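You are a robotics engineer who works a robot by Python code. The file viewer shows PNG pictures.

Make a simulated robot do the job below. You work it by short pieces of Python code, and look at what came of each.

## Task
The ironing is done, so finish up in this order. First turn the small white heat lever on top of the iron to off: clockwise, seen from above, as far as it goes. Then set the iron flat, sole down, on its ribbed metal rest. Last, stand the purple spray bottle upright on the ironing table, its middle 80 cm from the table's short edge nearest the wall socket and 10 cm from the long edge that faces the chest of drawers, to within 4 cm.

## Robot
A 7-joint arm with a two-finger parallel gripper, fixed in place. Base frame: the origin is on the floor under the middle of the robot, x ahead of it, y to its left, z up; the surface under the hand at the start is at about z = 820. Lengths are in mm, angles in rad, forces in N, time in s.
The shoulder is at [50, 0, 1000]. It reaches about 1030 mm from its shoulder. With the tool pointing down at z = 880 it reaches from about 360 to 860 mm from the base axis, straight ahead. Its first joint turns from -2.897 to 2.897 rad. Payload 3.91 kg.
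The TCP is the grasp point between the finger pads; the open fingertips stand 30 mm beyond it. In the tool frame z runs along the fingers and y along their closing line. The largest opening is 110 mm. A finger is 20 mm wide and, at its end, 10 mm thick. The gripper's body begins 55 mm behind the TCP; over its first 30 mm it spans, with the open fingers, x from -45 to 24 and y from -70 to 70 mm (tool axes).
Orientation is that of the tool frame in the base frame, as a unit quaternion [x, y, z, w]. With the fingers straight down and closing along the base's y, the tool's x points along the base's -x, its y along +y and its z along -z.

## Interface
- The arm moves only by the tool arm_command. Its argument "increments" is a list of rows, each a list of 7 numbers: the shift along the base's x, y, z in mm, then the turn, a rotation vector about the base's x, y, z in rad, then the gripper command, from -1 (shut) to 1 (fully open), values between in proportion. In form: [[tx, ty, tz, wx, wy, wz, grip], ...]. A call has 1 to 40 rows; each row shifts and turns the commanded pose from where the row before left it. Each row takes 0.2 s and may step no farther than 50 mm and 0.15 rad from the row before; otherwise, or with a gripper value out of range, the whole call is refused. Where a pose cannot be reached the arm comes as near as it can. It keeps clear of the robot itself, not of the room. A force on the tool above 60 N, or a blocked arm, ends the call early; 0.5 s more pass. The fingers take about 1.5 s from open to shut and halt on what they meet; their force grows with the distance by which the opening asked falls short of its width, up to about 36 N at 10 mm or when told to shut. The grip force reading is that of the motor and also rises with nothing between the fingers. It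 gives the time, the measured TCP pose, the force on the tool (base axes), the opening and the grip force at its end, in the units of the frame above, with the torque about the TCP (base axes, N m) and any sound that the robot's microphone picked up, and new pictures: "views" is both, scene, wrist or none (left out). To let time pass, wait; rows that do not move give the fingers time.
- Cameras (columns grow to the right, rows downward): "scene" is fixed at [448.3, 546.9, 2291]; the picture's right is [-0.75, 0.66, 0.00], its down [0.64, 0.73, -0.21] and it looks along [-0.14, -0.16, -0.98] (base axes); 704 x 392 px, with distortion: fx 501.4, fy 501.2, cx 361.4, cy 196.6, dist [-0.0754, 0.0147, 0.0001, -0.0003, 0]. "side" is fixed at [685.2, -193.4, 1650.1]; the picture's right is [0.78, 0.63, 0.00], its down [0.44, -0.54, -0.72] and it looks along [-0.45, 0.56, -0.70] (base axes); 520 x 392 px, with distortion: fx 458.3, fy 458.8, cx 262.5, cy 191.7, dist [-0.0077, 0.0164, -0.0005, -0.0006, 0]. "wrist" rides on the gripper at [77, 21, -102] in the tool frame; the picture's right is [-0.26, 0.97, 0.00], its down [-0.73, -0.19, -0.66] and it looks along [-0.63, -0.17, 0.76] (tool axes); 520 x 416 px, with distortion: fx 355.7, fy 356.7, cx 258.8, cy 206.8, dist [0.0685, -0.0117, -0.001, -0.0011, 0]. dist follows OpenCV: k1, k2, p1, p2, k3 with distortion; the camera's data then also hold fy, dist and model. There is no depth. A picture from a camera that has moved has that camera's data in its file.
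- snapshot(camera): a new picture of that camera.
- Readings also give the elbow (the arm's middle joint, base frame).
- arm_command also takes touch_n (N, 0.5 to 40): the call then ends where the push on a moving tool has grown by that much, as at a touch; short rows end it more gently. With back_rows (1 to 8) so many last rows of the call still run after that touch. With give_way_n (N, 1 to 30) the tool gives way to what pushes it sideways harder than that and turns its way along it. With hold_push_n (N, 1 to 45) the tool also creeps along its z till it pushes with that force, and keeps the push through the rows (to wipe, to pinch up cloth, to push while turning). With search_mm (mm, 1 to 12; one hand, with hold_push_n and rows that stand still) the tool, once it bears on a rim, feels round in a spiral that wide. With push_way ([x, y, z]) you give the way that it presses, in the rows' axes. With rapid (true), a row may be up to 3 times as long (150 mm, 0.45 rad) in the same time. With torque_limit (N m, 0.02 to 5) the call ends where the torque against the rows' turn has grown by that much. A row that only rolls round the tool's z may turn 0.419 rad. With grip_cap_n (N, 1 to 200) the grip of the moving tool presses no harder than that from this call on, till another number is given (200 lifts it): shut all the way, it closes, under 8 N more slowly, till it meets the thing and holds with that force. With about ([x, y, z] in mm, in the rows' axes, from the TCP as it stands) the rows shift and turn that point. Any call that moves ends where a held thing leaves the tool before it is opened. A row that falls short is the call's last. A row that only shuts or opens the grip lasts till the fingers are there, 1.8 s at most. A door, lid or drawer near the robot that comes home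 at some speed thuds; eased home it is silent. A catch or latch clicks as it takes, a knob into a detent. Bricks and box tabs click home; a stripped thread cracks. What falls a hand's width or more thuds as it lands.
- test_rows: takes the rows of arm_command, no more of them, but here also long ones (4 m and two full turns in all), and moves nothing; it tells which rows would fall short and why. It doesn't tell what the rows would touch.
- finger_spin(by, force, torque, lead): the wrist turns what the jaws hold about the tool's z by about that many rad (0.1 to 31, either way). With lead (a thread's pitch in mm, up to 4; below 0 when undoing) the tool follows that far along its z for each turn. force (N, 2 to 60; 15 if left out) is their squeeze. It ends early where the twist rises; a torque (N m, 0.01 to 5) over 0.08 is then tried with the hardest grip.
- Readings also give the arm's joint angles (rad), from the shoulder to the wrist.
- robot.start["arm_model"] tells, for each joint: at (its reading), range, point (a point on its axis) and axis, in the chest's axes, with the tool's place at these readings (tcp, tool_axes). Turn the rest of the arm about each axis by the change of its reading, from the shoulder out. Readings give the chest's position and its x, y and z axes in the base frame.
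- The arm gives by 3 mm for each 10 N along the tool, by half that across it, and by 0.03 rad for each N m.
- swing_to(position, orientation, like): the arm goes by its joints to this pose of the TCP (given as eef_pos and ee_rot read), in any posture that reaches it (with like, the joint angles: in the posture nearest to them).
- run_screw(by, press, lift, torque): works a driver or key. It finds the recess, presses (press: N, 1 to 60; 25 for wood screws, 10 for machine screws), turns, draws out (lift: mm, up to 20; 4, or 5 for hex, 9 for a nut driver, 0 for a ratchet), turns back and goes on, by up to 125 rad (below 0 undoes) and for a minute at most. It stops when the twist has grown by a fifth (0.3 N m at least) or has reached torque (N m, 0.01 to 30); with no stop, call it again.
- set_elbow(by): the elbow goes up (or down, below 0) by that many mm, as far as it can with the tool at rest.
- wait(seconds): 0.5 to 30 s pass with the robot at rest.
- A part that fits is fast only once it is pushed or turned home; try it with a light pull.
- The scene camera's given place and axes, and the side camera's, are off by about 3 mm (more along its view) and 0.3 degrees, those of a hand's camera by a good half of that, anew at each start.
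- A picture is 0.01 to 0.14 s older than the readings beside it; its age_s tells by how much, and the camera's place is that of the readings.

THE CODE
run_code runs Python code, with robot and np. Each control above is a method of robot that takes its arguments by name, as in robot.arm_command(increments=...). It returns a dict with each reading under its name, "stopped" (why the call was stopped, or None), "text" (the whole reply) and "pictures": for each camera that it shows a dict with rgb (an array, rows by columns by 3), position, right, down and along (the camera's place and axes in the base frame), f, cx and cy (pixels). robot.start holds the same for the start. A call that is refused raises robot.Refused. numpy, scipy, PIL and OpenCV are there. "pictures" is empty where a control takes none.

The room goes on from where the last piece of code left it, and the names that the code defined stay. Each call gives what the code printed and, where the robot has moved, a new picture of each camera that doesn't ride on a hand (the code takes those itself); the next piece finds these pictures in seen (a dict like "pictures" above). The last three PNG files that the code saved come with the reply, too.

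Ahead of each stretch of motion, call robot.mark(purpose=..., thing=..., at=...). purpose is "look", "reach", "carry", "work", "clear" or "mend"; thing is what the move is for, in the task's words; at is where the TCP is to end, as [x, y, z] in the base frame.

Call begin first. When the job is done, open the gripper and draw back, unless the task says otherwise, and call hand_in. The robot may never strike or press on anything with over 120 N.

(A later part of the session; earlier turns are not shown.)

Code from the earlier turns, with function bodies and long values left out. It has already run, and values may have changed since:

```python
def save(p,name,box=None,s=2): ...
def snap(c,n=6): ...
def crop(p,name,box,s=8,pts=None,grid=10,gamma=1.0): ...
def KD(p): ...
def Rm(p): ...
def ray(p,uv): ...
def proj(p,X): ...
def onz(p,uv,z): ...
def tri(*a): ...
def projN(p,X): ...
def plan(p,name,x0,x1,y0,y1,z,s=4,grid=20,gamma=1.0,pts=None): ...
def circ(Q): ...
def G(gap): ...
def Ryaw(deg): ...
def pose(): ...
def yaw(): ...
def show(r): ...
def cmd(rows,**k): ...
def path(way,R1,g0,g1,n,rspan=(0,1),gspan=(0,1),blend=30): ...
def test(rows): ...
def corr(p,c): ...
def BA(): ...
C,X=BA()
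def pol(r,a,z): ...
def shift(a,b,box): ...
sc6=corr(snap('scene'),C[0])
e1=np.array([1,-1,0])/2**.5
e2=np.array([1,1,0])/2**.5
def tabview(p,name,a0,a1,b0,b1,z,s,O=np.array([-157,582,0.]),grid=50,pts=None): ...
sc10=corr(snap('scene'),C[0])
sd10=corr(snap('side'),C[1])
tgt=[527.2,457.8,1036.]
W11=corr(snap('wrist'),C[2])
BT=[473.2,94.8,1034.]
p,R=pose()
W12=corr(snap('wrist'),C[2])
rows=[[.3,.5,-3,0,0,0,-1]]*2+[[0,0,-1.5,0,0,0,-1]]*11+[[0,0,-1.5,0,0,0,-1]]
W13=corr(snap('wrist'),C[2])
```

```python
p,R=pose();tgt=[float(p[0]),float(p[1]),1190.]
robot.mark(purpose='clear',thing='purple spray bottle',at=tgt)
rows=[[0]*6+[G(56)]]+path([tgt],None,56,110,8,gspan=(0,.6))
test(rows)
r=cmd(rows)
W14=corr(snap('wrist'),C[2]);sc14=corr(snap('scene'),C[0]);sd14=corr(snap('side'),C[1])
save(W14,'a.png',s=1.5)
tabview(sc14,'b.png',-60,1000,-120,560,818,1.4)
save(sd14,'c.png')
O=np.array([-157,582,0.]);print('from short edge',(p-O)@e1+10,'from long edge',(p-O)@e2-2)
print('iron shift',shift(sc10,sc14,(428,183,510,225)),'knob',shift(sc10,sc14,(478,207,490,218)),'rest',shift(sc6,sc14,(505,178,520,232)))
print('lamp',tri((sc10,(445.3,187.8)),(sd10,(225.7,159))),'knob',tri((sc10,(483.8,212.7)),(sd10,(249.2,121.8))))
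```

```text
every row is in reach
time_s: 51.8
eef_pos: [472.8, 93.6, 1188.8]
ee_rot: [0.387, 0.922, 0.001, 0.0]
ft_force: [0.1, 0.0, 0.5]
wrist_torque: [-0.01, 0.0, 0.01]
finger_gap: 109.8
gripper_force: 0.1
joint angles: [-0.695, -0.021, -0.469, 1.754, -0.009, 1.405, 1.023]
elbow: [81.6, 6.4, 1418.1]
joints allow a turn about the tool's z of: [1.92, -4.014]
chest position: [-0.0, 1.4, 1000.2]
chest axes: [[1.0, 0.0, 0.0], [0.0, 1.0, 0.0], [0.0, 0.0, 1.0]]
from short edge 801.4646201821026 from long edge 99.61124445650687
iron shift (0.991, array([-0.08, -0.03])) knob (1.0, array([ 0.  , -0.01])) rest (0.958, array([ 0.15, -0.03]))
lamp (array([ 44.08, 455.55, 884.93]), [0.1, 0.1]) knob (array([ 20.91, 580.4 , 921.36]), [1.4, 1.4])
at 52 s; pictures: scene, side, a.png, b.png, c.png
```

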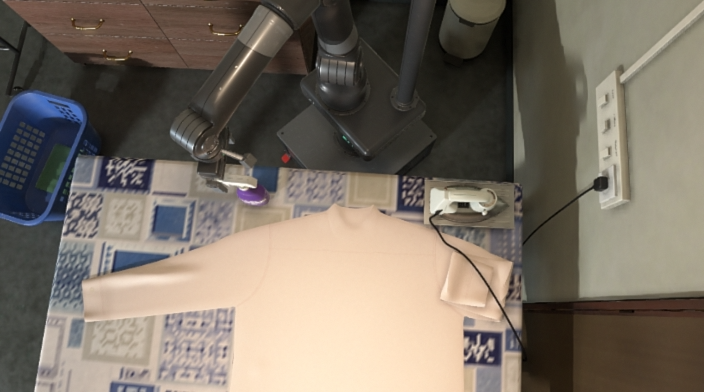

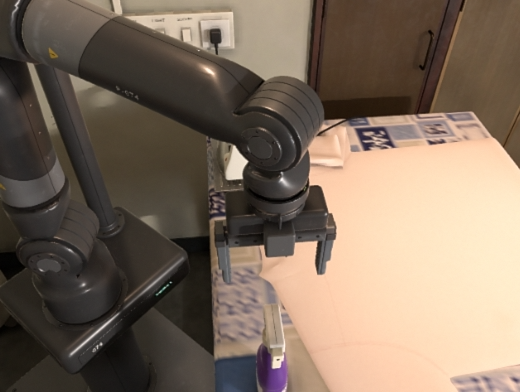

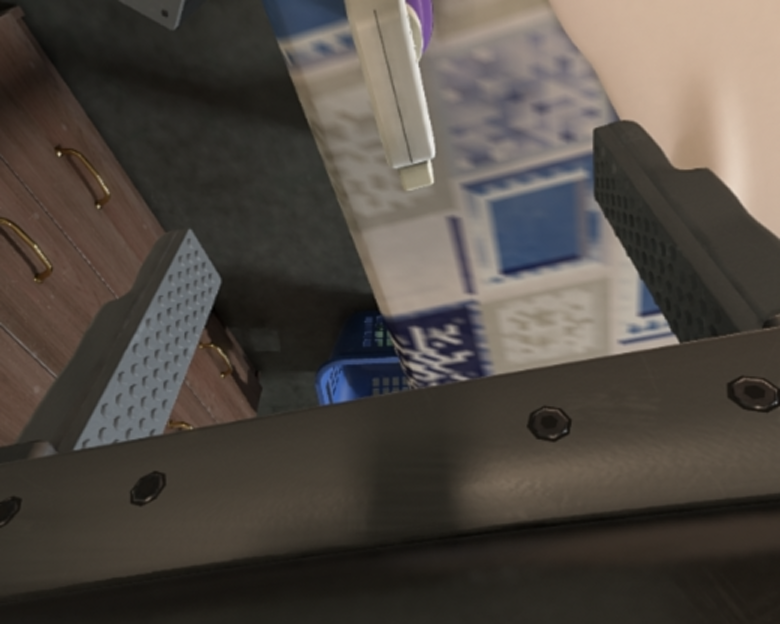

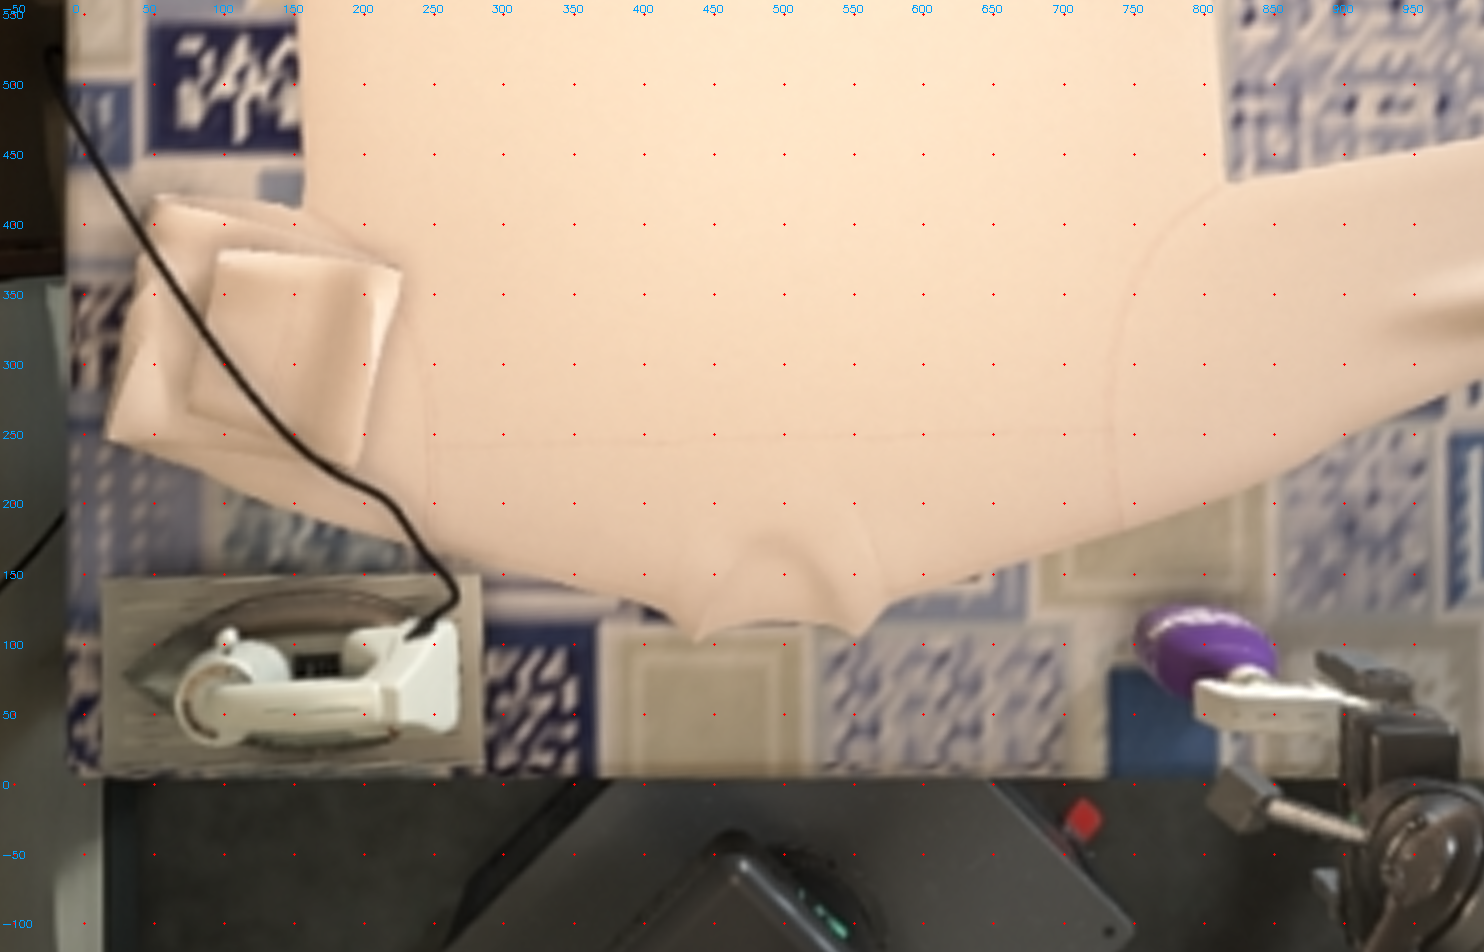

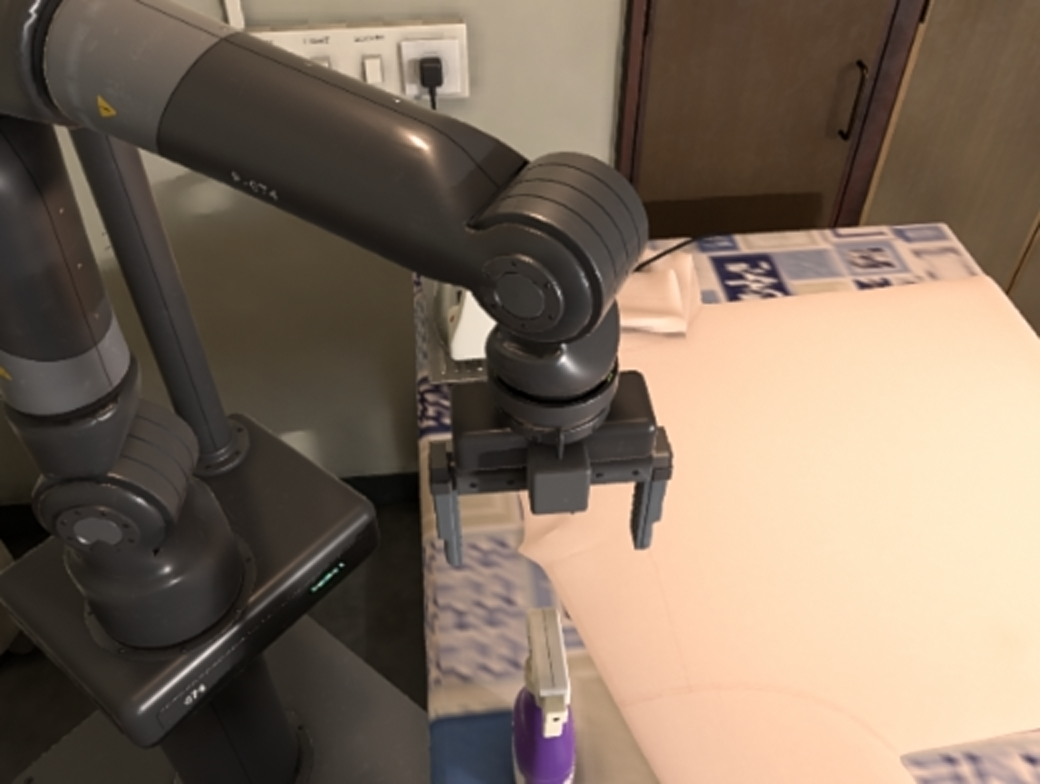

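Request:
hand_in()

```text
Handed in.
```

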